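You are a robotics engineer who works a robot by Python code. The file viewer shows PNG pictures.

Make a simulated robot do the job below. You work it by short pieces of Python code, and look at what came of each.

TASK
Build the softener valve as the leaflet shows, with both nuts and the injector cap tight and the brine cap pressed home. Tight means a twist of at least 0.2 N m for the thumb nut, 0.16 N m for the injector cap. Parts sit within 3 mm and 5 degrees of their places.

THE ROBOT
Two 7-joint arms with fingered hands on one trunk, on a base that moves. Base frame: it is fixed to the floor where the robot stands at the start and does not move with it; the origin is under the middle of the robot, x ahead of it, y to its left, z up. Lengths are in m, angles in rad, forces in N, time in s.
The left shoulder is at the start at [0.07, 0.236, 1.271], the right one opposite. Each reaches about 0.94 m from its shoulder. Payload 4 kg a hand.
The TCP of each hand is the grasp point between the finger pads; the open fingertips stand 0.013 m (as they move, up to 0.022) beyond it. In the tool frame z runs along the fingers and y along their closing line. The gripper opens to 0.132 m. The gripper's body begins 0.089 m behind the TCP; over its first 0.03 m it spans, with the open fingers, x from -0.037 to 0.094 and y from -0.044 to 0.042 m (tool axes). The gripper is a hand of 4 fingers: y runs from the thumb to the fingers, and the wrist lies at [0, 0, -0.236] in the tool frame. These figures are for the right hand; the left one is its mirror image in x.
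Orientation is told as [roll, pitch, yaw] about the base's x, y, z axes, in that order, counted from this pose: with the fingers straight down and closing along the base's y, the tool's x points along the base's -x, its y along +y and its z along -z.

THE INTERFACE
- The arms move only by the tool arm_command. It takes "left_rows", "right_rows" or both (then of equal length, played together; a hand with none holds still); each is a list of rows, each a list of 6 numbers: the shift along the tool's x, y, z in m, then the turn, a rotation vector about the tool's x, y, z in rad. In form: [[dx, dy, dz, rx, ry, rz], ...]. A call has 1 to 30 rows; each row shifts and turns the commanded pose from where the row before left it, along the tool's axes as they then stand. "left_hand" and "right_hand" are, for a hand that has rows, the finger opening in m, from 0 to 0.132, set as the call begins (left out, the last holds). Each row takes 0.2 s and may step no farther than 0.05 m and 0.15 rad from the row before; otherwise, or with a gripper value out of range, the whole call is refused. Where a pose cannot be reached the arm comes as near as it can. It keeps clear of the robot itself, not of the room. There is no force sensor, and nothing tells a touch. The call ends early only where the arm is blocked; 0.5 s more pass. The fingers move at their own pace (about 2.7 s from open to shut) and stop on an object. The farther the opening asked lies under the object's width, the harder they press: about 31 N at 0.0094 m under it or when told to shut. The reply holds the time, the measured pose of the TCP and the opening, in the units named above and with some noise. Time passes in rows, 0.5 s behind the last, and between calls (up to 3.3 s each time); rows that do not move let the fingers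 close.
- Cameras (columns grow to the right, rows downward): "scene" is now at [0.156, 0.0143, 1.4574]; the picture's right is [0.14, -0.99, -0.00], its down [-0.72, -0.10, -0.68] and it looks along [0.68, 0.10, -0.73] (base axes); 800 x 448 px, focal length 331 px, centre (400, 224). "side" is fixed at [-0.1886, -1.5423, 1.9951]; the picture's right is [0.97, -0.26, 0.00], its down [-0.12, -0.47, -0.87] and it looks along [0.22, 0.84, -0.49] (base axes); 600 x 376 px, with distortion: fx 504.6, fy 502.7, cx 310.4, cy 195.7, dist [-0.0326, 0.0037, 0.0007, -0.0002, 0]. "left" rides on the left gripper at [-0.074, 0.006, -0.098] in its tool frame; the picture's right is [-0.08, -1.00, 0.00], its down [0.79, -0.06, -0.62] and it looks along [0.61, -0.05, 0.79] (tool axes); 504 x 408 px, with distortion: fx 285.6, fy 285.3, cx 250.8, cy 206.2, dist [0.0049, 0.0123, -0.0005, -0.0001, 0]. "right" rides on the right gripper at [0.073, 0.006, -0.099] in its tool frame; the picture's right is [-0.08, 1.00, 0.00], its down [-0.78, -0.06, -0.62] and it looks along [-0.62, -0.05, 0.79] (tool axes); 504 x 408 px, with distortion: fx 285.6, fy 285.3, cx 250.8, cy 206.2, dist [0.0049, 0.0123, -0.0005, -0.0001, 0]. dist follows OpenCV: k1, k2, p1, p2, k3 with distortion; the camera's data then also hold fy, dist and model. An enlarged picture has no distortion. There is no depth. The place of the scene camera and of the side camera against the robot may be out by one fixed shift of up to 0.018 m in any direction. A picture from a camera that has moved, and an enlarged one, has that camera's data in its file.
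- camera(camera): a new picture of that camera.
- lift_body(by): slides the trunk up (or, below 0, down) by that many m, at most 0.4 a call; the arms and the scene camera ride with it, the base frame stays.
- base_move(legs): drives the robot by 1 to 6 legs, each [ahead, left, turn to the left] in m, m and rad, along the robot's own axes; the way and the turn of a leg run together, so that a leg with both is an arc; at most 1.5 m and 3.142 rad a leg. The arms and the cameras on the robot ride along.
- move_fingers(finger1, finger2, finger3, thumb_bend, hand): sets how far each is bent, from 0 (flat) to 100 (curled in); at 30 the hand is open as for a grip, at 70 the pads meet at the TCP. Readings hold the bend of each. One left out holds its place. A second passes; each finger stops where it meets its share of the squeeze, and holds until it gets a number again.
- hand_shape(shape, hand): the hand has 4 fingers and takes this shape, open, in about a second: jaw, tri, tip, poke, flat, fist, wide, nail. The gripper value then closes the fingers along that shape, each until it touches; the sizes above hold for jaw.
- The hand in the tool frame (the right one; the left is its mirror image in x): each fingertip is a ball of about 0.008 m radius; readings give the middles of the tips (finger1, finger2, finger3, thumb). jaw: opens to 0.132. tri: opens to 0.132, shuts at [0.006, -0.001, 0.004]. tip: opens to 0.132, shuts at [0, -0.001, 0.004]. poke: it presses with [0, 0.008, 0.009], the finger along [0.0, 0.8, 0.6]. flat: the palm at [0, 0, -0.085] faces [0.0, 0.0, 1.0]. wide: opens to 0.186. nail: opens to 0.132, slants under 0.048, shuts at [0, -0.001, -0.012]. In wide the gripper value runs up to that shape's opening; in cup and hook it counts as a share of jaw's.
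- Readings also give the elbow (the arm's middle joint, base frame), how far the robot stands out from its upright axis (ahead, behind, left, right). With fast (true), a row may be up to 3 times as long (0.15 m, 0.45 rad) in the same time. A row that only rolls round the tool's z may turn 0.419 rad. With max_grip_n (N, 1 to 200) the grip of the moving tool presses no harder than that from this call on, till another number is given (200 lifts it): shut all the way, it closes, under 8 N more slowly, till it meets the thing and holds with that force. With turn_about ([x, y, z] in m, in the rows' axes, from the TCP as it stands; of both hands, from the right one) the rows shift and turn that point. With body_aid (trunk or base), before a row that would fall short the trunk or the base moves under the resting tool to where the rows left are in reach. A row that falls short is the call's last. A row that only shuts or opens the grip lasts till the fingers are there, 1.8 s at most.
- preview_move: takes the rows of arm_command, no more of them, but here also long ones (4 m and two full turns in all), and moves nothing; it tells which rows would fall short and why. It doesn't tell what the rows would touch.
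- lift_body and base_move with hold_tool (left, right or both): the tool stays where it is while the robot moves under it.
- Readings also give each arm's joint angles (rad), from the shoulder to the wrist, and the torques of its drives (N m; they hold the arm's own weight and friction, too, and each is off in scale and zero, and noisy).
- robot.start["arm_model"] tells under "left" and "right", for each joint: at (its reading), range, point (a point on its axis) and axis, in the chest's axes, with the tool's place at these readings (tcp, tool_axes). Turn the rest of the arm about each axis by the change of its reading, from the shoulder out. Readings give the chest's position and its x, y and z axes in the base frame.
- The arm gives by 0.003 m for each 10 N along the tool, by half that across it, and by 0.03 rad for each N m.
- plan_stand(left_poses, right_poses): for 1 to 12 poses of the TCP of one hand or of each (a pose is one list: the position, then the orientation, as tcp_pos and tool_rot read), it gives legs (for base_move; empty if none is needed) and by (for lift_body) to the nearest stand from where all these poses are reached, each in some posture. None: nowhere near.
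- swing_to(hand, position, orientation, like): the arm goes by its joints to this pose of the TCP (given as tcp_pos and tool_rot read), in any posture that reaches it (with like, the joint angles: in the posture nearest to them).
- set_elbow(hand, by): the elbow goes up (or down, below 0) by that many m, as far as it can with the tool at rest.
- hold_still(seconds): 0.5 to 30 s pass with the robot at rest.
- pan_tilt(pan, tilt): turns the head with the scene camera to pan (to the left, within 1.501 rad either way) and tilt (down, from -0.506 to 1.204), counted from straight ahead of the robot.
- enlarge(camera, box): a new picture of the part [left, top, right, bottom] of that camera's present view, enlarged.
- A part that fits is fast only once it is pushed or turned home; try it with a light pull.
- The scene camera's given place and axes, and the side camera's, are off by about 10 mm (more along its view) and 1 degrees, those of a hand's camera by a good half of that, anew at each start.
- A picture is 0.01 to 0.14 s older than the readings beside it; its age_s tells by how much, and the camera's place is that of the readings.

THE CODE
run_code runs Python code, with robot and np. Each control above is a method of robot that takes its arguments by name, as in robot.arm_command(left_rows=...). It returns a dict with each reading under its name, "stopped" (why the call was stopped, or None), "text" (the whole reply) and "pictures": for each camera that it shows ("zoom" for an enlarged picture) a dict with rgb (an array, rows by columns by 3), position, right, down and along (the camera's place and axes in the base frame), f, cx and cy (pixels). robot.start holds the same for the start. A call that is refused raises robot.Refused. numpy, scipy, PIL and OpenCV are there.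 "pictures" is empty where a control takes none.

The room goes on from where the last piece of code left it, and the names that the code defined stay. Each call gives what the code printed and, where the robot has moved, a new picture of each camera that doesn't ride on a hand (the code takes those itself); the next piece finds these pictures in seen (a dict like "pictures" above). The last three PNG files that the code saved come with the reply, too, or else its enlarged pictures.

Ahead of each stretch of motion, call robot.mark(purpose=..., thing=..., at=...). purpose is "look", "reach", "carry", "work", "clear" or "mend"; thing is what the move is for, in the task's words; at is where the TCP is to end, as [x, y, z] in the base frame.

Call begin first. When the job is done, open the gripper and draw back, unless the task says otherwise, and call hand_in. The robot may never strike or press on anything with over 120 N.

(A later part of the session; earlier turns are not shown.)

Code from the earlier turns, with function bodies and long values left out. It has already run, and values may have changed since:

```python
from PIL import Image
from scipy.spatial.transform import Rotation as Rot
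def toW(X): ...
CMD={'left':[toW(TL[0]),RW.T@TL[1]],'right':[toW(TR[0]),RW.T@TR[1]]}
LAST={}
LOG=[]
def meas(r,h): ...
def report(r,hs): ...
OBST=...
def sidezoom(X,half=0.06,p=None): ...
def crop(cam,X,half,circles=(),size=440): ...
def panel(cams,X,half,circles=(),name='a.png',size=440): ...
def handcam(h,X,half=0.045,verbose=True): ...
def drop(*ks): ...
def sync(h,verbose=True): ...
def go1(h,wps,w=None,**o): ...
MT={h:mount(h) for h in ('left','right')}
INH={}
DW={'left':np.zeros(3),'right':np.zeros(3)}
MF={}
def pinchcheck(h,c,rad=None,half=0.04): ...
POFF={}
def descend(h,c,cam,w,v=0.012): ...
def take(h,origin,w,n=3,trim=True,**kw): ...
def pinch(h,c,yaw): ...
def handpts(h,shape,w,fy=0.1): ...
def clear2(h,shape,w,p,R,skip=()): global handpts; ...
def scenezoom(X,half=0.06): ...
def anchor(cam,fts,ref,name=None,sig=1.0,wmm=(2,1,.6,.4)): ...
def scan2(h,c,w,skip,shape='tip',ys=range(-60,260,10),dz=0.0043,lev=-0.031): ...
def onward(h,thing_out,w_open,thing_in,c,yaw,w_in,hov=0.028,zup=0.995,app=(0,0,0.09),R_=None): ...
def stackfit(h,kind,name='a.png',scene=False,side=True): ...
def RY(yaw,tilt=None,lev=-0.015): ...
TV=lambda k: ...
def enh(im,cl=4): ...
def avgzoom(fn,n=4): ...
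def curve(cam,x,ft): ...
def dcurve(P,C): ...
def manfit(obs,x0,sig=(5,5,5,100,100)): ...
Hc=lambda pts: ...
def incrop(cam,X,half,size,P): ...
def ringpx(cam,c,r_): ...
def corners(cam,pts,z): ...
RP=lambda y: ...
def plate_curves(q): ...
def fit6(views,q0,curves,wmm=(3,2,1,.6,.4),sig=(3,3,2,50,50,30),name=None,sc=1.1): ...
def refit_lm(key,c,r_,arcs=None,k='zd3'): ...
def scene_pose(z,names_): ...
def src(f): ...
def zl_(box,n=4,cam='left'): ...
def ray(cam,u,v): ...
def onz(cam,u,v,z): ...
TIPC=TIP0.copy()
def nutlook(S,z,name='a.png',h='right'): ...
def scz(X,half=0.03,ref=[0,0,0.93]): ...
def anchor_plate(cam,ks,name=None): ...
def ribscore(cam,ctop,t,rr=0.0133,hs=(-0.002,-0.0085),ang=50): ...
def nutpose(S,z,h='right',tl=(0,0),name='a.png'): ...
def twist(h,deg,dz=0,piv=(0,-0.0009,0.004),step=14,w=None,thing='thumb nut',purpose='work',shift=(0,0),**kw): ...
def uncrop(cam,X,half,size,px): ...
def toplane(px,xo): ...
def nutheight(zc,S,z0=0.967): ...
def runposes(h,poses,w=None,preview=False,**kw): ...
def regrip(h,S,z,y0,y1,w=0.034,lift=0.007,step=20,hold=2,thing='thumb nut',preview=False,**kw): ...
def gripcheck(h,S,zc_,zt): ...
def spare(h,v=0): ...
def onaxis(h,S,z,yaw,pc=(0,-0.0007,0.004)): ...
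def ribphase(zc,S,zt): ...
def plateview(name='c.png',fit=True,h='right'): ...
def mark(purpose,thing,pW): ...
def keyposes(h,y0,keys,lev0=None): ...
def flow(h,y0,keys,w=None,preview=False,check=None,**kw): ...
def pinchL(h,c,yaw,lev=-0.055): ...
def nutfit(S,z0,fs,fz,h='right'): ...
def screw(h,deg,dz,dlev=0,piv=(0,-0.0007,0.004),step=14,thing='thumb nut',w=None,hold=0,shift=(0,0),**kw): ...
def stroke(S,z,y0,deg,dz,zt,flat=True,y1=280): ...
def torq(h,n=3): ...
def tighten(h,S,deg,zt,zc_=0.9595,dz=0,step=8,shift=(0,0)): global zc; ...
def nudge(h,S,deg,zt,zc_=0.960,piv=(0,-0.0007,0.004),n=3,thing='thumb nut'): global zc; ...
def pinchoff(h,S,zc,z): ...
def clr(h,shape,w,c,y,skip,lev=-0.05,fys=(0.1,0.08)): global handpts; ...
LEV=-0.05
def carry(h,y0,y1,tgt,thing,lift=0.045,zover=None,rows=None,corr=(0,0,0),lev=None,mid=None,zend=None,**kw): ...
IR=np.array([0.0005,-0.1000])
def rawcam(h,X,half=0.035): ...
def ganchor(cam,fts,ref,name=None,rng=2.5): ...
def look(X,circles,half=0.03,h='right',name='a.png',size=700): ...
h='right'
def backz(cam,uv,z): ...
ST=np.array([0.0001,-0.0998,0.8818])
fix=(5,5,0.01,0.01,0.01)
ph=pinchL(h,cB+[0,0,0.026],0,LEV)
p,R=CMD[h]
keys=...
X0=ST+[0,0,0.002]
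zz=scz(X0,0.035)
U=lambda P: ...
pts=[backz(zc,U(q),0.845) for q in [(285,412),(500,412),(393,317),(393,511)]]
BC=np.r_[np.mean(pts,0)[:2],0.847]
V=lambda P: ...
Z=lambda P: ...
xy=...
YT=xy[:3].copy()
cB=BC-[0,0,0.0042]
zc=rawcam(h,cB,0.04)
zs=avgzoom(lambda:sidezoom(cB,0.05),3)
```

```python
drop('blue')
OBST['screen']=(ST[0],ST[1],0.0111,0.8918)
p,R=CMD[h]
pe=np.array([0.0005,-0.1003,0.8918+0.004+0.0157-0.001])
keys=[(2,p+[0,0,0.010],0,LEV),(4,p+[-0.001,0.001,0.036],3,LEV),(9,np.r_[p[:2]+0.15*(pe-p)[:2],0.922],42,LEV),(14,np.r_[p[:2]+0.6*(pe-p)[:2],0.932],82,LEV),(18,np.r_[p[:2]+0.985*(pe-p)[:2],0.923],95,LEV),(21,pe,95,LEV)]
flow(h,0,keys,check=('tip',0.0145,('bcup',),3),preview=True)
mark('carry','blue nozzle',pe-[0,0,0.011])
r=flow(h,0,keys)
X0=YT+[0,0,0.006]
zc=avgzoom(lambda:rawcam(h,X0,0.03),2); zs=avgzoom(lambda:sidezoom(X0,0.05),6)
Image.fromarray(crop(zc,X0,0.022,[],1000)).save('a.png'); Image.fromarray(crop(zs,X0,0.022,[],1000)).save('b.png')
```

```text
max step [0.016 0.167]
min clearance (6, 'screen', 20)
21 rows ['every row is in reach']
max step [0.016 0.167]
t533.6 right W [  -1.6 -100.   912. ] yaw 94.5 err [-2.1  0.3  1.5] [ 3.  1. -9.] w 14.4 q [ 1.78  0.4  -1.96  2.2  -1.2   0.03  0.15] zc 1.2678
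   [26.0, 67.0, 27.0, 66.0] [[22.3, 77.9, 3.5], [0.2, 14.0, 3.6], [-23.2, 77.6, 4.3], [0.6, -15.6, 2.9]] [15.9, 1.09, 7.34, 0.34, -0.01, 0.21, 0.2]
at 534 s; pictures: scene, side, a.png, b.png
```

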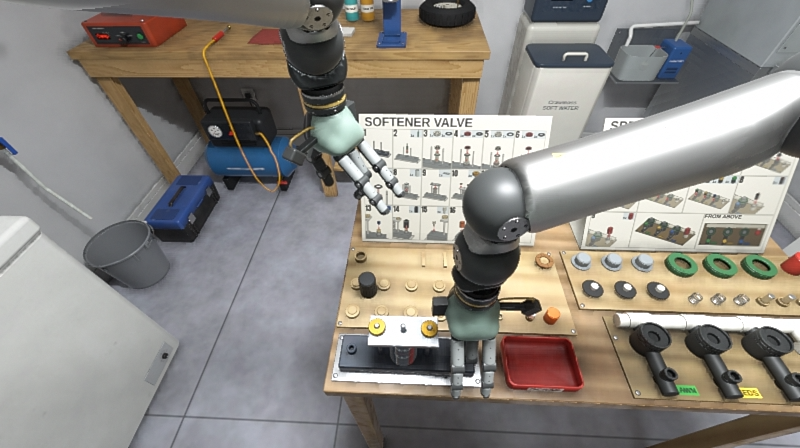

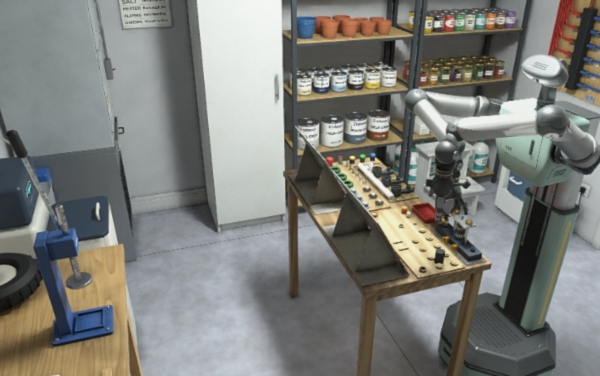

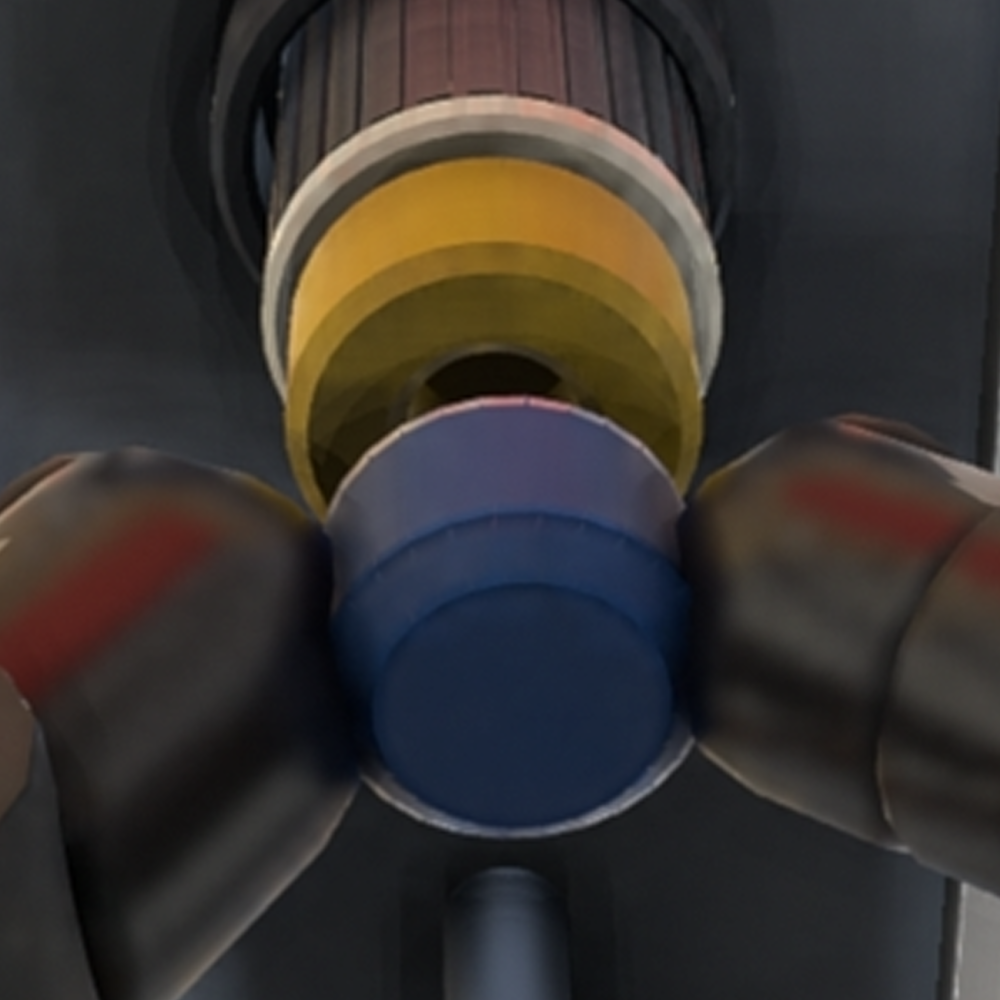

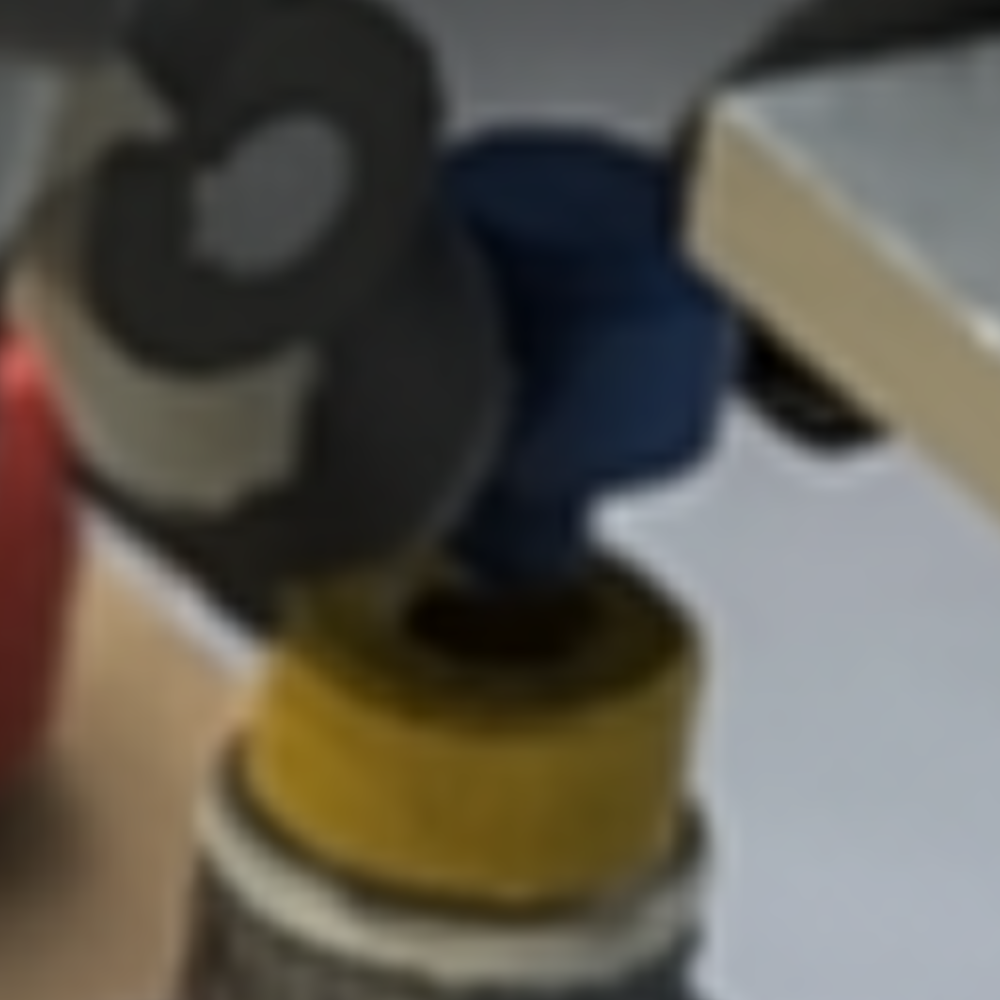

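```python
U=lambda P:uncrop(zc,X0,0.022,1000,P); V=lambda P:uncrop(zs,X0,0.022,1000,P)
xr=manfit([(zc,('c',-0.001,0.0095,None),U([(500,241),(400,262),(320,325),(286,410),(600,262),(675,330),(704,410)])),
 (zc,('c',0,0.0085,None),U([(500,274),(400,298),(330,365),(308,435),(600,300),(665,370),(685,440)])),
 (zc,('c',-0.0097,0.0095,None),U([(500,157),(400,178),(320,240),(600,178),(670,245)]))],[*YT,0,0],sig=fix)
za=dict(zc); za['position']=zc['position']-(xr[:3]-YT)
xs=manfit([(zs,('c',-0.0006,0.0041,None),V([(402,620),(598,625),(500,662)])),(zs,('c',-0.001,0.0095,None),V([(703,650),(520,735)])),(zs,('c',-0.0095,0.0095,None),V([(520,905),(248,770),(675,850)]))],[*YT,0,0],sig=fix)
zb=dict(zs); zb['position']=zs['position']-(xs[:3]-YT)
oH=[(za,('c',0.0075,0.008,None),U([(505,396),(420,416),(350,475),(328,510),(600,416),(665,470),(685,500)])),
 (za,('c',0.0154,0.008,None),U([(515,512),(420,537),(350,595),(610,535),(675,585)])),
 (za,('c',0.0174,0.006,None),U([(520,584),(372,705),(672,700),(520,826),(415,620),(625,615)]))]
oS=[(zb,('c',0.0006,0.003,None),V([(450,548),(585,555),(520,590)])),
 (zb,('c',0.0075,0.008,None),V([(722,410),(690,465),(600,495)])),
 (zb,('c',0.0174,0.006,None),V([(550,128),(470,145),(640,145)]))]
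x=manfit(oH+oS,[*YT[:2],0.895,0,0])
x1=manfit(oH,[*YT[:2],0.895,0,0],sig=(5,5,1,100,100))
x2=manfit(oS,[*YT[:2],0.895,0,0],sig=(5,5,1,100,100)); print(YT)
```

```text
manfit [ -0.3 -99.5 891.8   0.   -0. ] [[0.1, 0.1, 0.1, 0.1, 0.2, -0.0, 0.0], [-0.0, -0.0, -0.0, 0.1, -0.0, -0.1, 0.1], [-0.2, -0.2, 0.0, 0.1, 0.1]]
manfit [  -1.5 -100.8  891.8   -0.    -0. ] [[0.0, 0.4, -0.1], [-0.5, -0.1], [0.2, -0.1, -0.0]]
manfit [  -0.7 -100.5  894.8   -1.5   24.7] [[0.4, 0.4, 0.2, 0.3, 0.2, -0.0, -0.0], [0.0, -0.1, -0.1, -0.2, -0.3], [-0.0, -0.0, 0.2, 0.4, -0.0, 0.1], [0.2, 0.5, 1.0], [0.2, -0.2, -0.0], [0.3, -0.1, 0.5]]
manfit [  -0.4 -101.4  895.5  -20.4   49.8] [[0.2, 0.2, -0.0, 0.0, 0.1, -0.1, 0.0], [0.1, -0.0, -0.1, -0.2, -0.4], [0.1, -0.1, 0.2, 0.4, 0.1, 0.1]]
manfit [ -0.4 -99.6 895.1   5.2 -21.1] [[0.2, 0.1, 0.9], [0.0, -0.1, 0.1], [0.4, 0.0, 0.5]]
[-0.0003 -0.1001  0.8918]
at 534 s; pictures: none, as the robot has not moved
```

```python
p,R=CMD[h]
r=go1(h,[(p+[0.0002,0.0002,-0.0055],R)],v=0.008)
e=meas(r,h)[0]-CMD[h][0]
if e[2]<0.0025:
    r=go1(h,[(p+[0.0002,0.0002,-0.0108],R)],v=0.008)
print(r['right_fingertips'],r['right_joint torques'])
zc=avgzoom(lambda:rawcam(h,X0,0.03),2); zs=avgzoom(lambda:sidezoom(X0,0.05),6)
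Image.fromarray(np.concatenate([crop(zc,X0,0.022,[],700),crop(zs,X0,0.022,[],700)],1)).save('a.png')
```

```text
t534.2 right W [ -3.  -99.  906.4] yaw 94.5 err [-3.7  1.1  1.4] [ 3.  1. -9.] w 14.4 q [ 1.77  0.4  -1.96  2.2  -1.2   0.02  0.15] zc 1.2678
t534.6 right W [  -0.9 -100.4  901.3] yaw 94.5 err [-1.6 -0.3  1.6] [ 3.  1. -9.] w 14.4 q [ 1.76  0.4  -1.97  2.19 -1.2   0.01  0.14] zc 1.2678
[[0.0223, 0.0779, 0.0035], [0.0002, 0.014, 0.0036], [-0.0232, 0.0776, 0.0043], [0.0006, -0.0156, 0.0029]] [15.45, 1.1, 6.95, 0.87, -0.03, 0.05, 0.26]
at 535 s; pictures: scene, side, a.png
```

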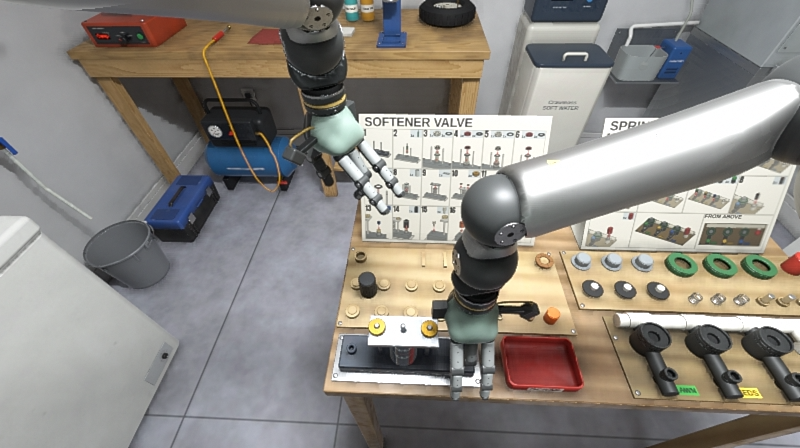

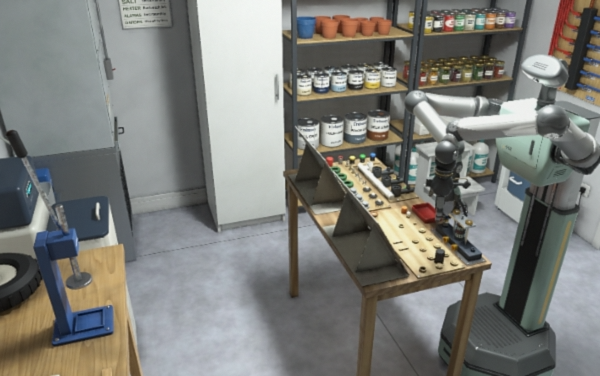

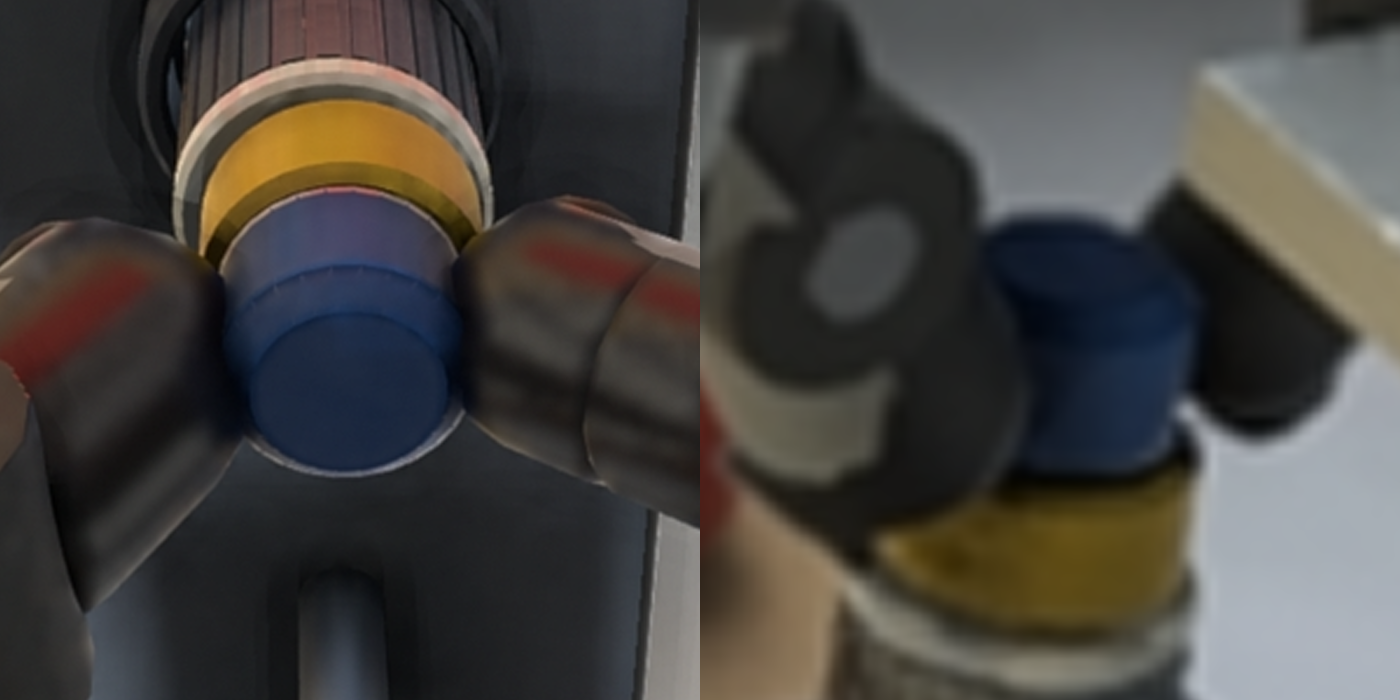

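```python
print(TIPC,DW,MT,MF)
print(toW(LAST['left_elbow']),toW(LAST['right_elbow']))
X=np.array([0.1405,0.081,0.856])
zs=avgzoom(lambda:sidezoom(X,0.05),6); zz=scz(X,0.05,ref=[0.1,0.03,0.85])
panel([zs,zz],X,0.04,[(np.r_[X[:2],0.8822],0.0178),(np.r_[X[:2],0.8296],0.0178)],'a.png',700)
```

```text
[ 0.     -0.001   0.0043] {'left': array([ 0.0009, -0.0004,  0.    ]), 'right': array([ 0.0015, -0.0002, -0.    ])} {'left': (array([-0.0631,  0.0043, -0.0962]), array([[-0.0818,  0.7859,  0.613 ],
       [-0.9966, -0.0639, -0.0511],
       [-0.001 , -0.6151,  0.7885]])), 'right': (array([ 0.0749,  0.0109, -0.1038]), array([[-0.0809, -0.784 , -0.6155],
       [ 0.9967, -0.0694, -0.0426],
       [-0.0093, -0.6169,  0.787 ]]))} {'left': array([-0.0621,  0.0047, -0.0952]), 'right': array([ 0.0756,  0.0107, -0.1034])}
[-0.0384  0.2888  1.4585] [ 0.0389 -0.3649  1.3197]
scene d [ 0.08 -0.66 -0.14  0.15 -0.02 -0.05] 3 1.42
at 535 s; pictures: a.png
```

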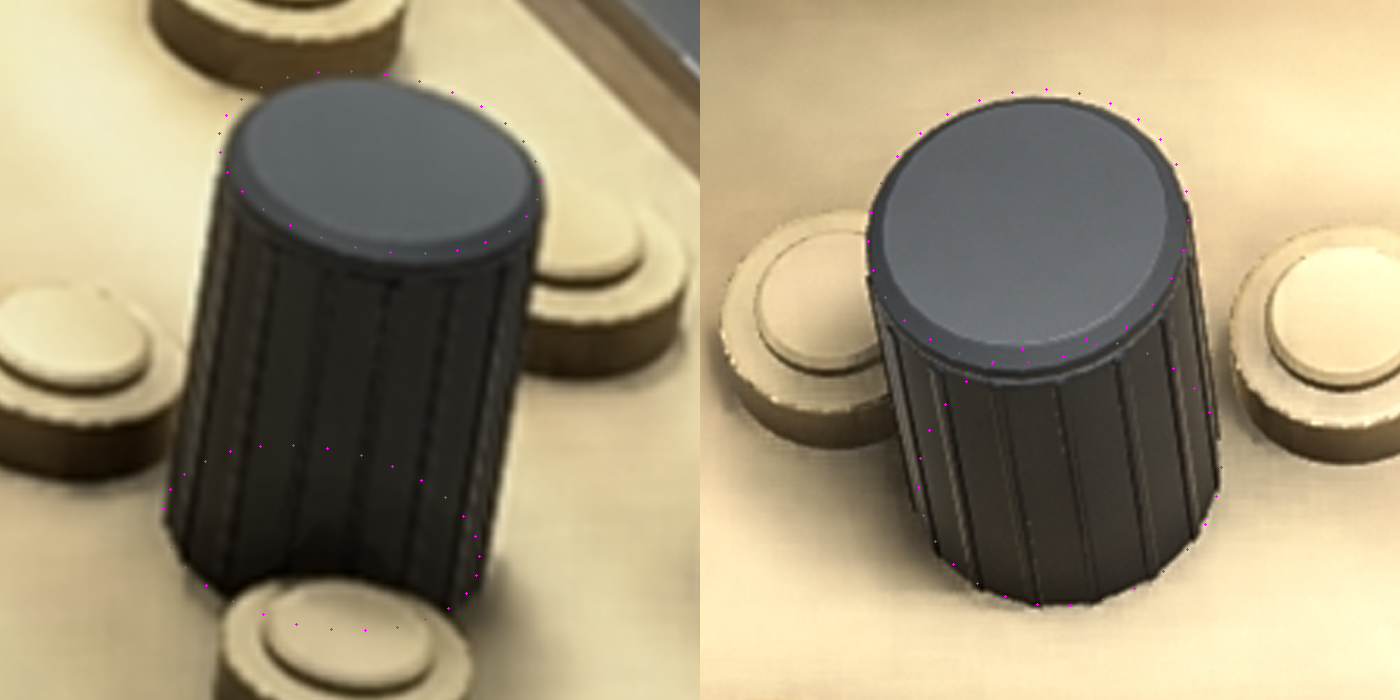

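```python
def RL(yaw,lean=0,lev=LEV):
    # lean>0: wrist toward tool +x (camera side), about the level closing line
    return RY(yaw,lev=0)@Rot.from_euler('y',-np.radians(lean)).as_matrix()@Rot.from_euler('x',lev).as_matrix()
print(np.round(RY(90,lev=LEV)-RL(90),4)); print(np.round(RL(90,20),3))
def dcyl(X,x,y,r,z0,z1):
    a=np.hypot(X[:,0]-x,X[:,1]-y)-r; b=np.maximum(X[:,2]-z1,z0-X[:,2]); return np.where((a<0)&(b<0),np.maximum(a,b),np.hypot(np.maximum(a,0),np.maximum(b,0)))
def dbox(X,x,y,hx,hy,z0,z1):
    q=np.c_[np.abs(X[:,0]-x)-hx,np.abs(X[:,1]-y)-hy,np.maximum(X[:,2]-z1,z0-X[:,2])]; return np.linalg.norm(np.maximum(q,0),axis=1)+np.minimum(q.max(1),0)
def clv(h,w,p,R,fys=(0.1,0.08)):
    out=[]
    for fy in fys:
        H=handpts(h,'tip',w,fy); X=H[:,:3]@R.T+p; r_=H[:,3]
        D={'plate':dbox(X,0,0,0.025,0.056,0.9415,0.9492),'nutR':dcyl(X,0,-0.042,0.0138,0.949,0.963),'nutL':dcyl(X,0,0.042,0.0138,0.949,0.9634),'studR':dcyl(X,0,-0.042,0.004,0.85,0.9665),'studL':dcyl(X,0,0.042,0.004,0.85,0.9665),'tube':dcyl(X,0,0,0.022,0.85,0.95),'stem':dcyl(X,0,0,0.004,0.85,0.967),'body':dbox(X,0,-0.002,0.029,0.119,0.8,0.8573),'tray':dbox(X,-0.005,-0.252,0.05,0.068,0.8,0.848)}
        out+= [(float((d-r_).min()),k) for k,d in D.items()]
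    m=min(out); return round(m[0]*1000),m[1]
for lean in (0,10,20,30):
    print('lean',lean,[(y,)+clv('right',0.046,np.r_[IR,0.903]-RL(y,lean)@TIPC,RL(y,lean)) for y in range(30,181,10)])
print(np.round(handpts('right','tip',0.046)*1000).astype(int).tolist())
```

```text
[[0. 0. 0.]
 [0. 0. 0.]
 [0. 0. 0.]]
[[-0.    -0.999 -0.05 ]
 [-0.94  -0.017  0.342]
 [-0.342  0.047 -0.939]]
lean 0 [(30, -14, 'plate'), (40, -12, 'plate'), (50, -3, 'plate'), (60, 6, 'plate'), (70, 13, 'plate'), (80, 19, 'plate'), (90, 26, 'plate'), (100, 31, 'plate'), (110, 23, 'plate'), (120, 15, 'plate'), (130, 7, 'plate'), (140, -2, 'plate'), (150, -11, 'plate'), (160, -13, 'plate'), (170, -13, 'nutR'), (180, -15, 'nutR')]
lean 10 [(30, -12, 'plate'), (40, -6, 'plate'), (50, 4, 'plate'), (60, 11, 'plate'), (70, 19, 'plate'), (80, 28, 'plate'), (90, 35, 'body'), (100, 35, 'body'), (110, 29, 'plate'), (120, 21, 'plate'), (130, 13, 'plate'), (140, 5, 'plate'), (150, -4, 'plate'), (160, -12, 'plate'), (170, -12, 'plate'), (180, -13, 'nutR')]
lean 20 [(30, -10, 'plate'), (40, 1, 'plate'), (50, 10, 'plate'), (60, 18, 'plate'), (70, 26, 'plate'), (80, 35, 'plate'), (90, 35, 'body'), (100, 35, 'body'), (110, 34, 'plate'), (120, 27, 'plate'), (130, 19, 'plate'), (140, 11, 'plate'), (150, 3, 'plate'), (160, -6, 'plate'), (170, -11, 'plate'), (180, -14, 'plate')]
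lean 30 [(30, -4, 'plate'), (40, 7, 'plate'), (50, 15, 'plate'), (60, 24, 'plate'), (70, 32, 'plate'), (80, 36, 'body'), (90, 36, 'body'), (100, 35, 'body'), (110, 35, 'body'), (120, 31, 'plate'), (130, 24, 'plate'), (140, 17, 'plate'), (150, 9, 'plate'), (160, 1, 'plate'), (170, -6, 'plate'), (180, -13, 'plate')]
[[0, 28, -85, 12], [0, 34, -75, 12], [0, 39, -65, 12], [0, 45, -55, 12], [0, 51, -45, 12], [0, 51, -45, 12], [0, 48, -38, 12], [0, 46, -30, 11], [0, 44, -23, 11], [0, 42, -16, 10], [0, 42, -16, 10], [0, 39, -10, 10], [0, 36, -5, 9], [0, 34, 0, 9], [0, 31, 5, 8], [0, -28, -85, 12], [0, -34, -75, 12], [0, -39, -65, 12], [0, -45, -55, 12], [0, -51, -46, 12], [0, -51, -46, 12], [0, -49, -38, 12], [0, -47, -31, 11], [0, -45, -23, 11], [0, -43, -16, 10], [0, -43, -16, 10], [0, -40, -11, 10], [0, -38, -5, 9], [0, -35, 0, 9], [0, -33, 5, 8], [-23, 28, -85, 12], [-23, 37, -77, 12], [-23, 46, -68, 12], [-23, 54, -60, 12], [-23, 63, -52, 12], [-23, 63, -52, 12], [-23, 68, -46, 12], [-23, 74, -40, 11], [-23, 80, -33, 11], [-23, 85, -27, 10], [-23, 85, -27, 10], [-23, 89, -23, 10], [-23, 92, -18, 9], [-23, 96, -14, 9], [-23, 100, -10, 8], [23, 28, -85, 12], [23, 37, -77, 12], [23, 46, -68, 12], [23, 54, -60, 12], [23, 63, -52, 12], [23, 63, -52, 12], [23, 68, -46, 12], [23, 74, -40, 11], [23, 80, -33, 11], [23, 85, -27, 10], [23, 85, -27, 10], [23, 89, -23, 10], [23, 92, -18, 9], [23, 96, -14, 9], [23, 100, -10, 8], [-25, -28, -100, 15], [-25, 0, -100, 15], [-25, 28, -100, 15], [0, -28, -100, 15], [0, 0, -100, 15], [0, 28, -100, 15], [25, -28, -100, 15], [25, 0, -100, 15], [25, 28, -100, 15], [45, 6, -104, 16], [60, 6, -104, 16], [80, 6, -104, 16]]
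at 535 s; pictures: none, as the robot has not moved
```

```python
BO=np.array([0.0007,0.0951,0.8703])
def pvpath(h,poses):
    P,Q=CMD[h]; rows=[]
    for P2,Q2 in poses:
        rows.append([*map(float,Q.T@(P2-P)),*map(float,Rot.from_matrix(Q.T@Q2).as_rotvec())]); P,Q=P2,Q2
    pv=robot.preview_move(**{h+'_rows':rows}); return [l for l in pv['text'].split('\n') if 'fingertips' not in l]
for yb in (250,260,270,280,290,300):
    print(yb,pvpath('right',[(np.array([0,-0.1,0.96]),RY(95)),(np.array([0.09,-0.252,0.9]),RY(160)),(np.array([0.09,-0.252,0.855]),RY(215)),(np.array([0.15,-0.05,0.95]),RY(230)),(np.array([0.05,0.1,0.93]),RY(yb-10)),(np.array([0,0.095,0.88]),RY(yb))]))
for y in range(230,310,10): print(y,clv('right',0.028,np.r_[BO[:2],0.877]-RL(y)@TIPC,RL(y)),clv('right',0.028,np.r_[BO[:2],0.877]-RL(y,8)@TIPC,RL(y,8)))
WC=np.array([0.0897,-0.2524,0.854]); OC=np.array([0.0889,-0.2925,0.8571])
for y in range(30,250,15): print(y,clr('right','tip',0.026,WC-[0,0,0.004],y,('wvalve','wcup')),clr('right','tip',0.036,OC-[0,0,0.005],y,('wvalve','ocap')))
print('left')
print(pvpath('left',[(np.array([0.15,-0.1,1.05]),RY(120)),(np.array([0.09,-0.252,0.9]),RY(90)),(np.array([0.09,-0.2925,0.855]),RY(90)),(np.array([0.15,-0.05,0.95]),RY(90)),(np.array([0,0.095,0.88]),RY(90))]))
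```

```text
250 ['every row is in reach']
260 ['every row is in reach']
270 ['every row is in reach']
280 ['every row is in reach']
290 ['every row is in reach']
300 ["right hand would fall short: row 6 (row 6: the arm would meet the robot's body; short by 0.035 m and 0.087 rad; another posture of the arm reaches the last pose; with body_aid the robot looks for a place from which the rows are in reach)"]
230 (-13, 'plate') (-7, 'plate')
240 (-9, 'plate') (-1, 'plate')
250 (-4, 'plate') (6, 'plate')
260 (4, 'plate') (10, 'body')
270 (8, 'nutL') (10, 'body')
280 (8, 'nutL') (10, 'body')
290 (7, 'nutL') (10, 'body')
300 (3, 'nutL') (10, 'body')
30 [(0, 'ocap'), (0, 'ocap')] [(12, 'wcup'), (2, 'tray')]
45 [(7, 'ocap'), (0, 'tray')] [(15, 'tray'), (2, 'tray')]
60 [(13, 'tray'), (0, 'tray')] [(12, 'tray'), (2, 'tray')]
75 [(12, 'tray'), (0, 'tray')] [(9, 'tray'), (2, 'tray')]
90 [(12, 'tray'), (0, 'tray')] [(8, 'tray'), (2, 'tray')]
105 [(12, 'tray'), (0, 'tray')] [(9, 'tray'), (2, 'tray')]
120 [(13, 'tray'), (0, 'tray')] [(12, 'tray'), (2, 'tray')]
135 [(6, 'ocap'), (0, 'tray')] [(15, 'wcup'), (9, 'tray')]
150 [(-1, 'ocap'), (-1, 'ocap')] [(9, 'wcup'), (9, 'wcup')]
165 [(-5, 'ocap'), (-5, 'ocap')] [(6, 'wcup'), (6, 'wcup')]
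180 [(-6, 'ocap'), (-6, 'ocap')] [(5, 'wcup'), (5, 'wcup')]
195 [(-5, 'ocap'), (-5, 'ocap')] [(6, 'wcup'), (6, 'wcup')]
210 [(0, 'ocap'), (0, 'ocap')] [(10, 'wcup'), (10, 'wcup')]
225 [(7, 'ocap'), (7, 'ocap')] [(14, 'tray'), (14, 'tray')]
240 [(12, 'tray'), (12, 'tray')] [(10, 'tray'), (10, 'tray')]
left
['left hand would fall short: row 2, 3, 4 (row 2: the arm would meet the other arm; short by 0.144 m and 0.332 rad; another posture of the arm reaches the last pose; with body_aid the robot looks for a place from which the rows are in reach)']
at 535 s; pictures: scene, side
```

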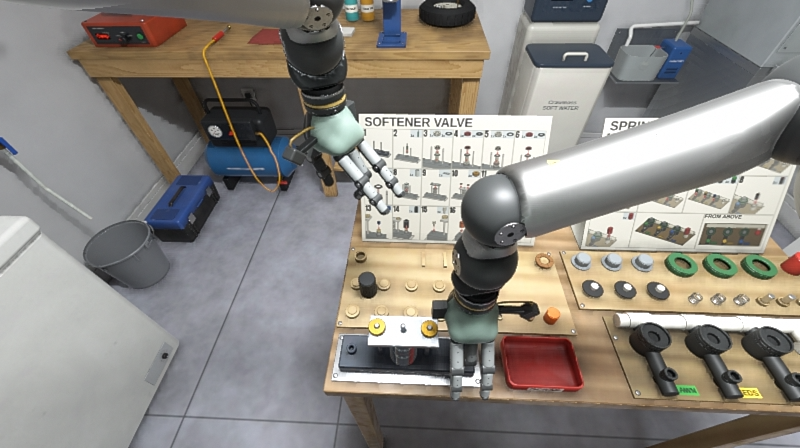

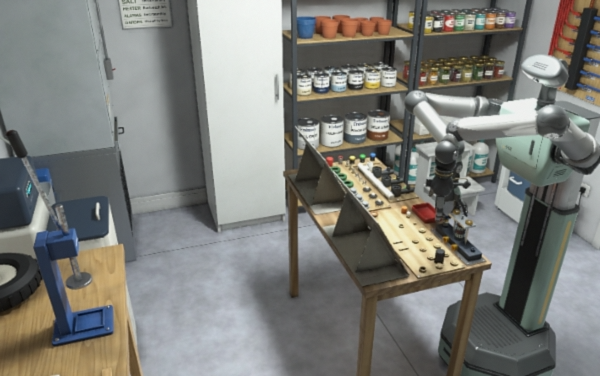

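```python
def runboth(PS,ws={},preview=False,**kw):
    args={}; n=max(len(v) for v in PS.values())
    for hh,poses in PS.items():
        poses=list(poses)+[poses[-1]]*(n-len(poses)); P,Q=CMD[hh]; rows=[]
        for P2,Q2 in poses:
            rows.append([*map(float,Q.T@(P2-P)),*map(float,Rot.from_matrix(Q.T@Q2).as_rotvec())]); P,Q=P2,Q2
        args[hh+'_rows']=rows
    pv=robot.preview_move(**args); ok='every row is in reach' in pv['text'] and 'short' not in pv['text']
    if preview or not ok:
        print(n,'rows',[l for l in pv['text'].split('\n') if 'fingertips' not in l])
        if preview: return
        raise RuntimeError('reach')
    for hh,w in ws.items(): args[hh+'_hand']=w
    r=robot.arm_command(**args,**kw)
    for hh in PS: CMD[hh]=[PS[hh][-1][0],PS[hh][-1][1]]
    LOG.append((dict((k,[CMD[k][0].copy(),CMD[k][1].copy()]) for k in CMD),{k:v for k,v in r.items() if k!='pictures'}))
    odd=[k for k in r if 'out of reach' in k or 'blocked' in k]
    if odd or r.get('stopped'):
        print('!!',[(k,r[k]) for k in odd],r.get('stopped')); LAST.update(r)
        for hh in PS: sync(hh)
    report(r,list(PS)); return r
OBST['screen']=(ST[0],ST[1],0.0111,0.9018)
KC=np.array([0.1402,0.0812,0.8822]); cK=KC-[0,0,0.007]
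p,R=CMD[h]
ph=pinchL(h,cK+[0,0,0.028],125,LEV)
k1=[(2,p+[0,0,0.001],95,LEV),(4,p+[0,0,0.015],95,LEV),(6,p+[0.006,-0.001,0.030],95,LEV)]
k2=[(9,np.array([0.075,-0.102,0.935]),97,LEV),(13,np.array([0.145,-0.055,0.937]),106,LEV),(17,np.array([0.148,0.045,0.930]),120,LEV),(20,np.r_[ph[:2]+[0.001,-0.002],0.917],125,LEV),(22,ph,125,LEV)]
PR,f=keyposes(h,95,k1+k2)
print([clear2(h,'tip',0.05,P,Q)[0] for P,Q in PR[5:]])
pl,Rl=CMD['left']
PL,f2=keyposes('left',150,[(7,np.array([0.15,0.25,1.095]),150,-0.015),(14,np.array([0.07,0.37,1.10]),150,-0.015)])
runboth({'right':PR,'left':PL},preview=True); print(f,f2)
```

```text
max step [0.029 0.069]
[(21, 'screen'), (19, 'screen'), (21, 'screen'), (24, 'nutR'), (22, 'nutR'), (17, 'plate'), (10, 'plate'), (11, 'plate'), (12, 'plate'), (14, 'plate'), (16, 'plate'), (17, 'plate'), (16, 'plate'), (13, 'plate'), (11, 'plate'), (10, 'plate'), (10, 'plate')]
max step [0.028 0.   ]
22 rows ['every row is in reach']
False False
at 535 s; pictures: scene, side
```

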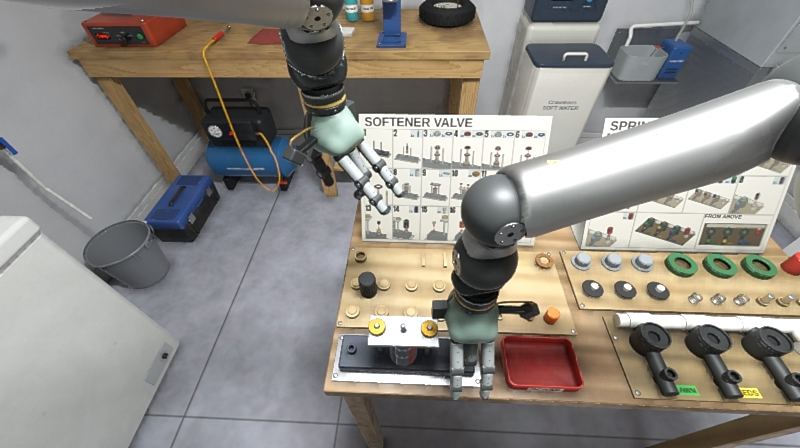

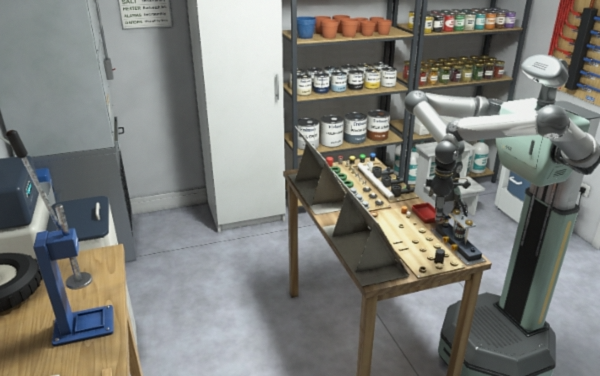

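```python
p,R=CMD[h]
k2=[(9,np.array([0.08,-0.106,0.935]),97,LEV),(13,np.array([0.157,-0.06,0.937]),106,LEV),(17,np.array([0.158,0.045,0.930]),120,LEV),(20,np.r_[ph[:2]+[0.002,-0.002],0.917],125,LEV),(22,ph,125,LEV)]
PR,f=keyposes(h,95,k1+k2)
print([clv(h,0.05,P,Q) for P,Q in PR[5:]])
mark('clear','blue nozzle',PR[5][0])
r=runboth({'right':PR[:6],'left':PL[:6]},{'right':0.032})
mark('reach','injector cap',pinchL(h,cK,125,LEV))
r=runboth({'right':PR[6:],'left':PL[6:]},{'right':0.05},fast=f)
zc=handcam(h,cK,0.05)
X0=ST+[0,0,0.002]
zs=avgzoom(lambda:sidezoom(X0,0.05),4); zz=scz(X0,0.035)
panel([zc],cK,0.045,[(KC,0.016),(KC-[0,0,0.002],0.018),(np.r_[KC[:2],0.8296],0.018)],'a.png',900)
panel([zs,zz],X0,0.03,[(ST,0.0111),(YT+[0,0,0.01],0.006),(YT-[0,0,0.001],0.0095)],'b.png',700)
```

```text
max step [0.03  0.069]
[(38, 'plate'), (29, 'plate'), (24, 'plate'), (26, 'nutR'), (24, 'plate'), (22, 'plate'), (22, 'plate'), (23, 'plate'), (23, 'plate'), (24, 'plate'), (26, 'plate'), (27, 'plate'), (24, 'plate'), (17, 'plate'), (14, 'plate'), (16, 'plate'), (18, 'plate')]
t537.0 right W [   4.7 -102.6  929.8] yaw 95.0 err [-2.  -1.5  0.1] [-2.  2. -1.] w 33.0 q [ 1.83  0.42 -1.94  2.2  -1.22  0.09  0.14] zc 1.2666
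t537.0 left W [ 158.4  230.9 1091.6] yaw 150.2 err [-0.8  2.2 -1.8] [-3.  1.  3.] w 48.6 q [ 2.33  0.59 -2.28  1.74 -1.22  0.58  0.46] zc 1.2666
t541.4 right W [136.   79.  906.3] yaw 124.5 err [-2.1 -1.9 -1.2] [-6. -0. -8.] w 49.9 q [ 1.77 -0.18 -2.04  1.26 -1.18  0.37 -0.67] zc 1.2665
t541.4 left W [  71.3  369.4 1098.6] yaw 150.1 err [ 1.3 -0.6 -1.4] [-6.  2.  2.] w 48.6 q [ 2.6   0.98 -2.48  1.94 -1.4   0.49  0.18] zc 1.2665
locate right d [ 0.8  0.  -0.9  0.1 -2.3 -5.7] n 7 res 1.82 ['e2', 'g1p', 'sA']
scene d [-1.4  -1.07 -0.07  0.12 -0.21 -0.19] 2 0.41
at 541 s; pictures: scene, side, a.png, b.png
```

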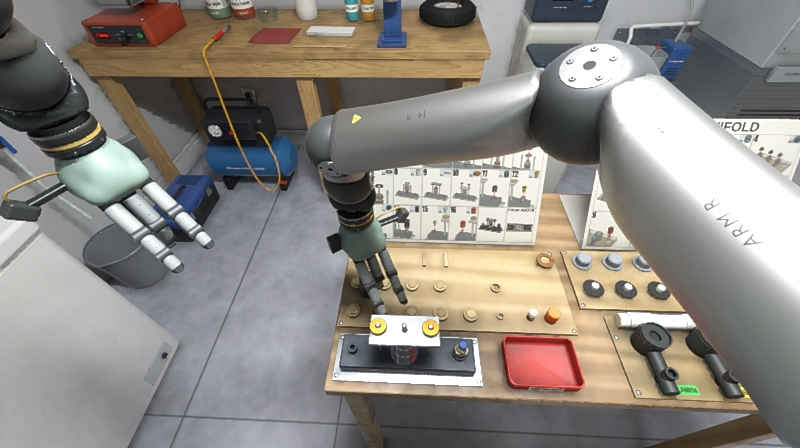

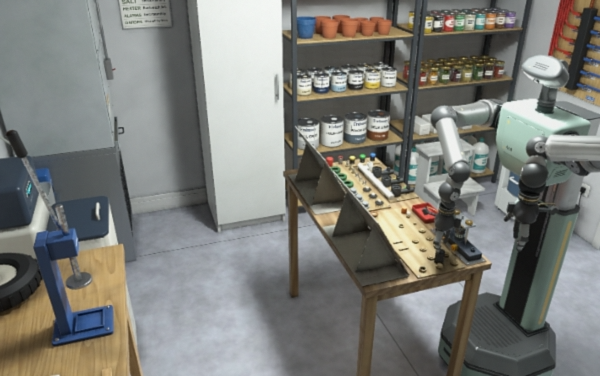

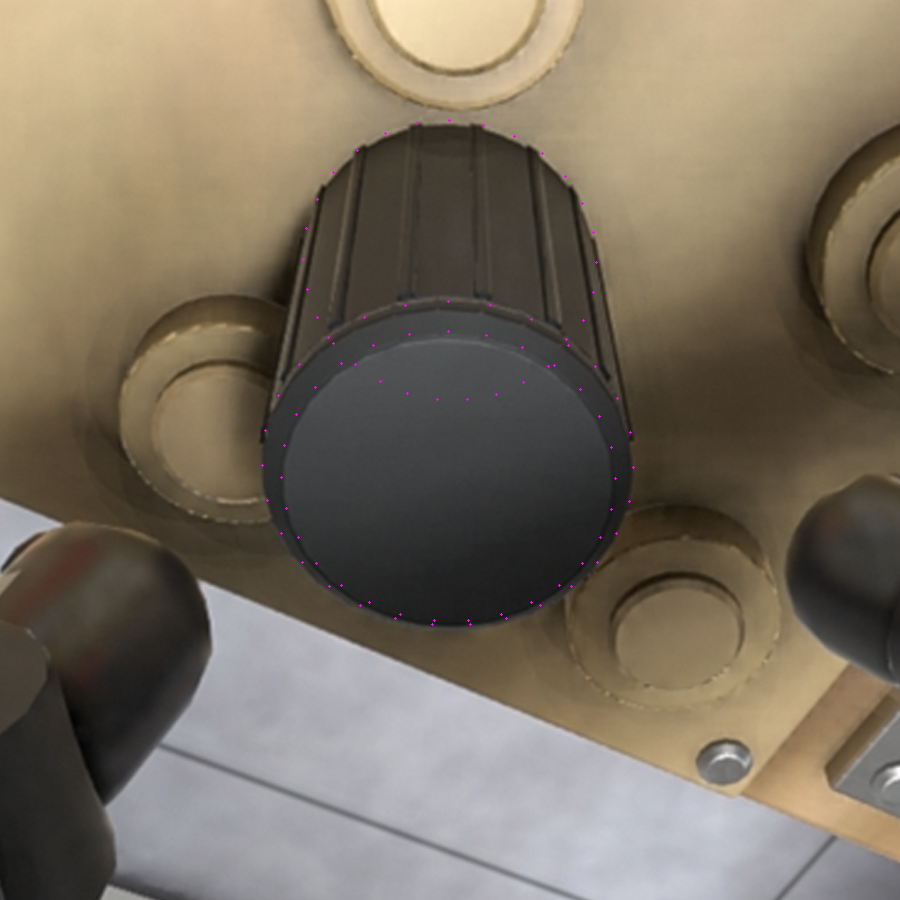

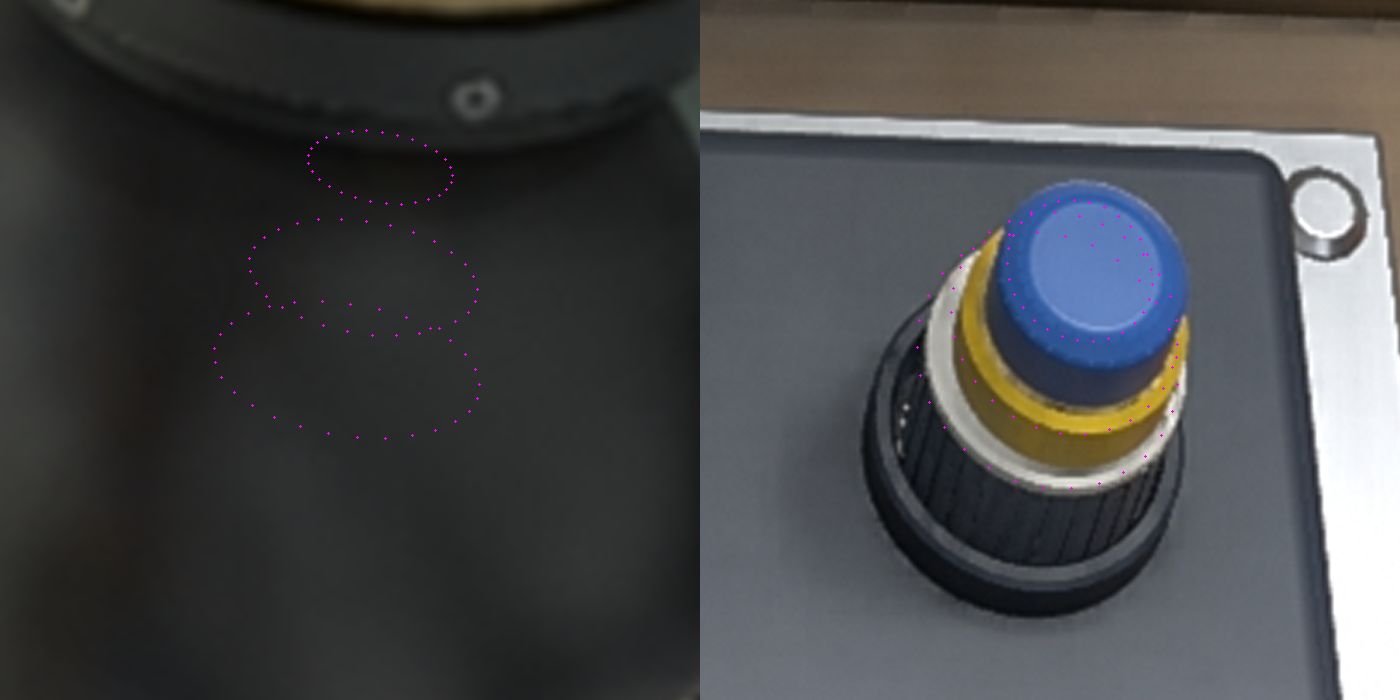

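```python
U=lambda P:uncrop(zc,cK,0.045,900,P)
xk=manfit([(zc,('c',0.0526,0.016,None),U([(450,338),(284,480),(613,478),(450,625),(330,380),(570,380)])),(zc,('c',0.0508,0.0178,None),U([(450,308),(263,470),(632,468)])),(zc,('c',0,0.0178,None),U([(450,124),(385,137),(515,138)]))],[*KC[:2],0.8296,0,0],sig=(3,3,0.5,0.01,0.01))
KC=np.r_[xk[:2],0.8822]; cK=KC-[0,0,0.007]
r=descend(h,cK,zc,0.05)
zc=pinchcheck(h,cK,half=0.05)
panel([zc],cK,0.045,[(KC,0.016),(KC-[0,0,0.002],0.018),(np.r_[KC[:2],0.8296],0.018)],'a.png',800)
```

```text
manfit [140.   81.4 829.8  -0.    0. ] [[-0.4, -0.2, -0.3, 0.1, -0.3, 0.1], [-0.0, 0.2, -0.1], [0.2, 0.2, 0.3]]
tips read [137.5  79.7 902.3] seen [137.4  79.  903.1] aim [140.   81.4 875.2]
t542.8 right W [139.   82.8 880.2] yaw 124.5 err [-1.7 -0.4  0.3] [-6. -0. -8.] w 49.9 q [ 1.72 -0.21 -2.07  1.21 -1.15  0.35 -0.69] zc 1.2665
locate right d [ 0.6 -0.9 -0.4 -0.   3.1 -3.3] n 5 res 1.66 ['g1p']
pinch off (tool axes) seen [-0.5 -0.4 -0.8] read [-1.4 -1.5 -1.1]
at 543 s; pictures: scene, side, a.png
```

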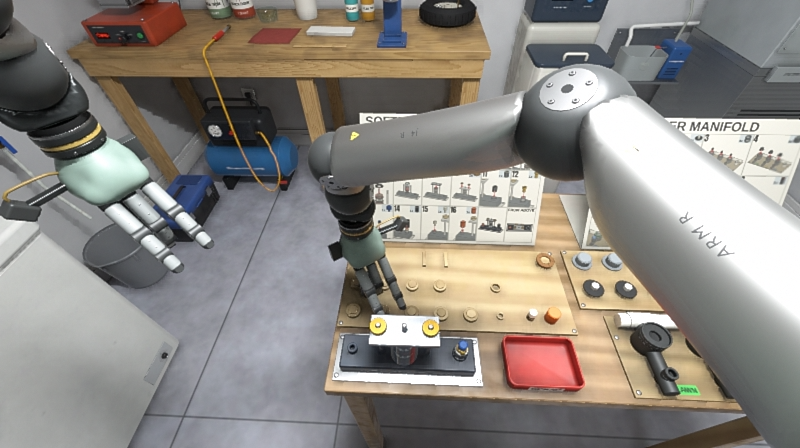

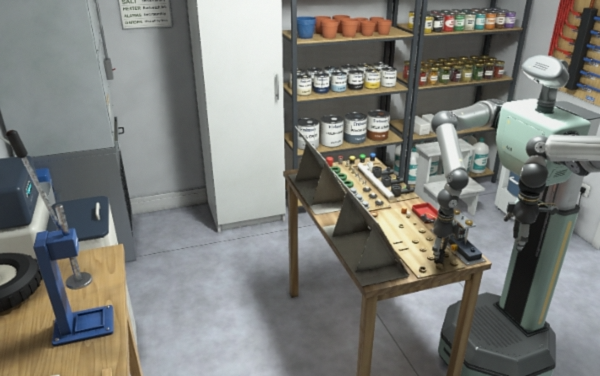

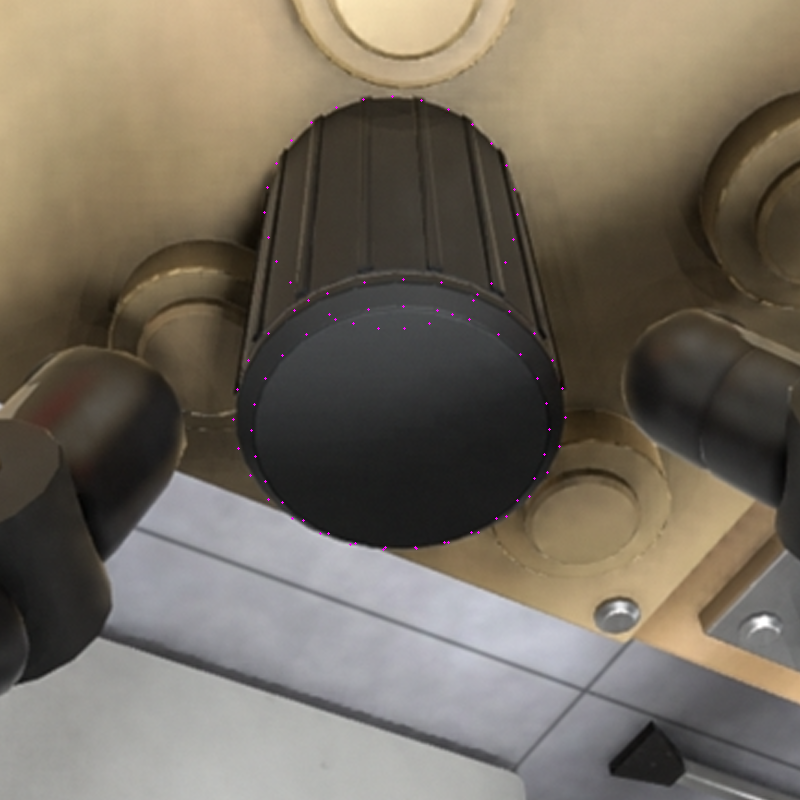

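```python
POFF[h]*=0.8
r=take(h,np.r_[KC[:2],0.8296],0.029,n=4,max_grip_n=14)
zc=handcam(h,cK,0.05); Tm0=meas(LAST,h)
panel([zc],cK,0.045,[(KC,0.016),(KC-[0,0,0.002],0.018),(np.r_[KC[:2],0.8296],0.018)],'a.png',800)
print(INH[h],Tm0)
```

```text
t544.1 right W [138.3  80.4 878.5] yaw 124.5 err [-2.2 -1.9 -0.7] [-6. -0. -8.] w 33.5 q [ 1.72 -0.21 -2.08  1.22 -1.14  0.36 -0.68] zc 1.2665
  tips [[-0.1, 21.9, 3.6], [0.3, -24.8, 3.5]]
locate right d [-0.5  0.4 -0.6 -1.8  1.4 -5.7] n 4 res 0.98 ['g2p']
[ 0.0005 -0.0016  0.0496] (array([0.1383, 0.0804, 0.8785]), array([[ 0.5668, -0.8229, -0.0408],
       [-0.8239, -0.5657, -0.0341],
       [ 0.005 ,  0.053 , -0.9986]]))
at 544 s; pictures: scene, side, a.png
```

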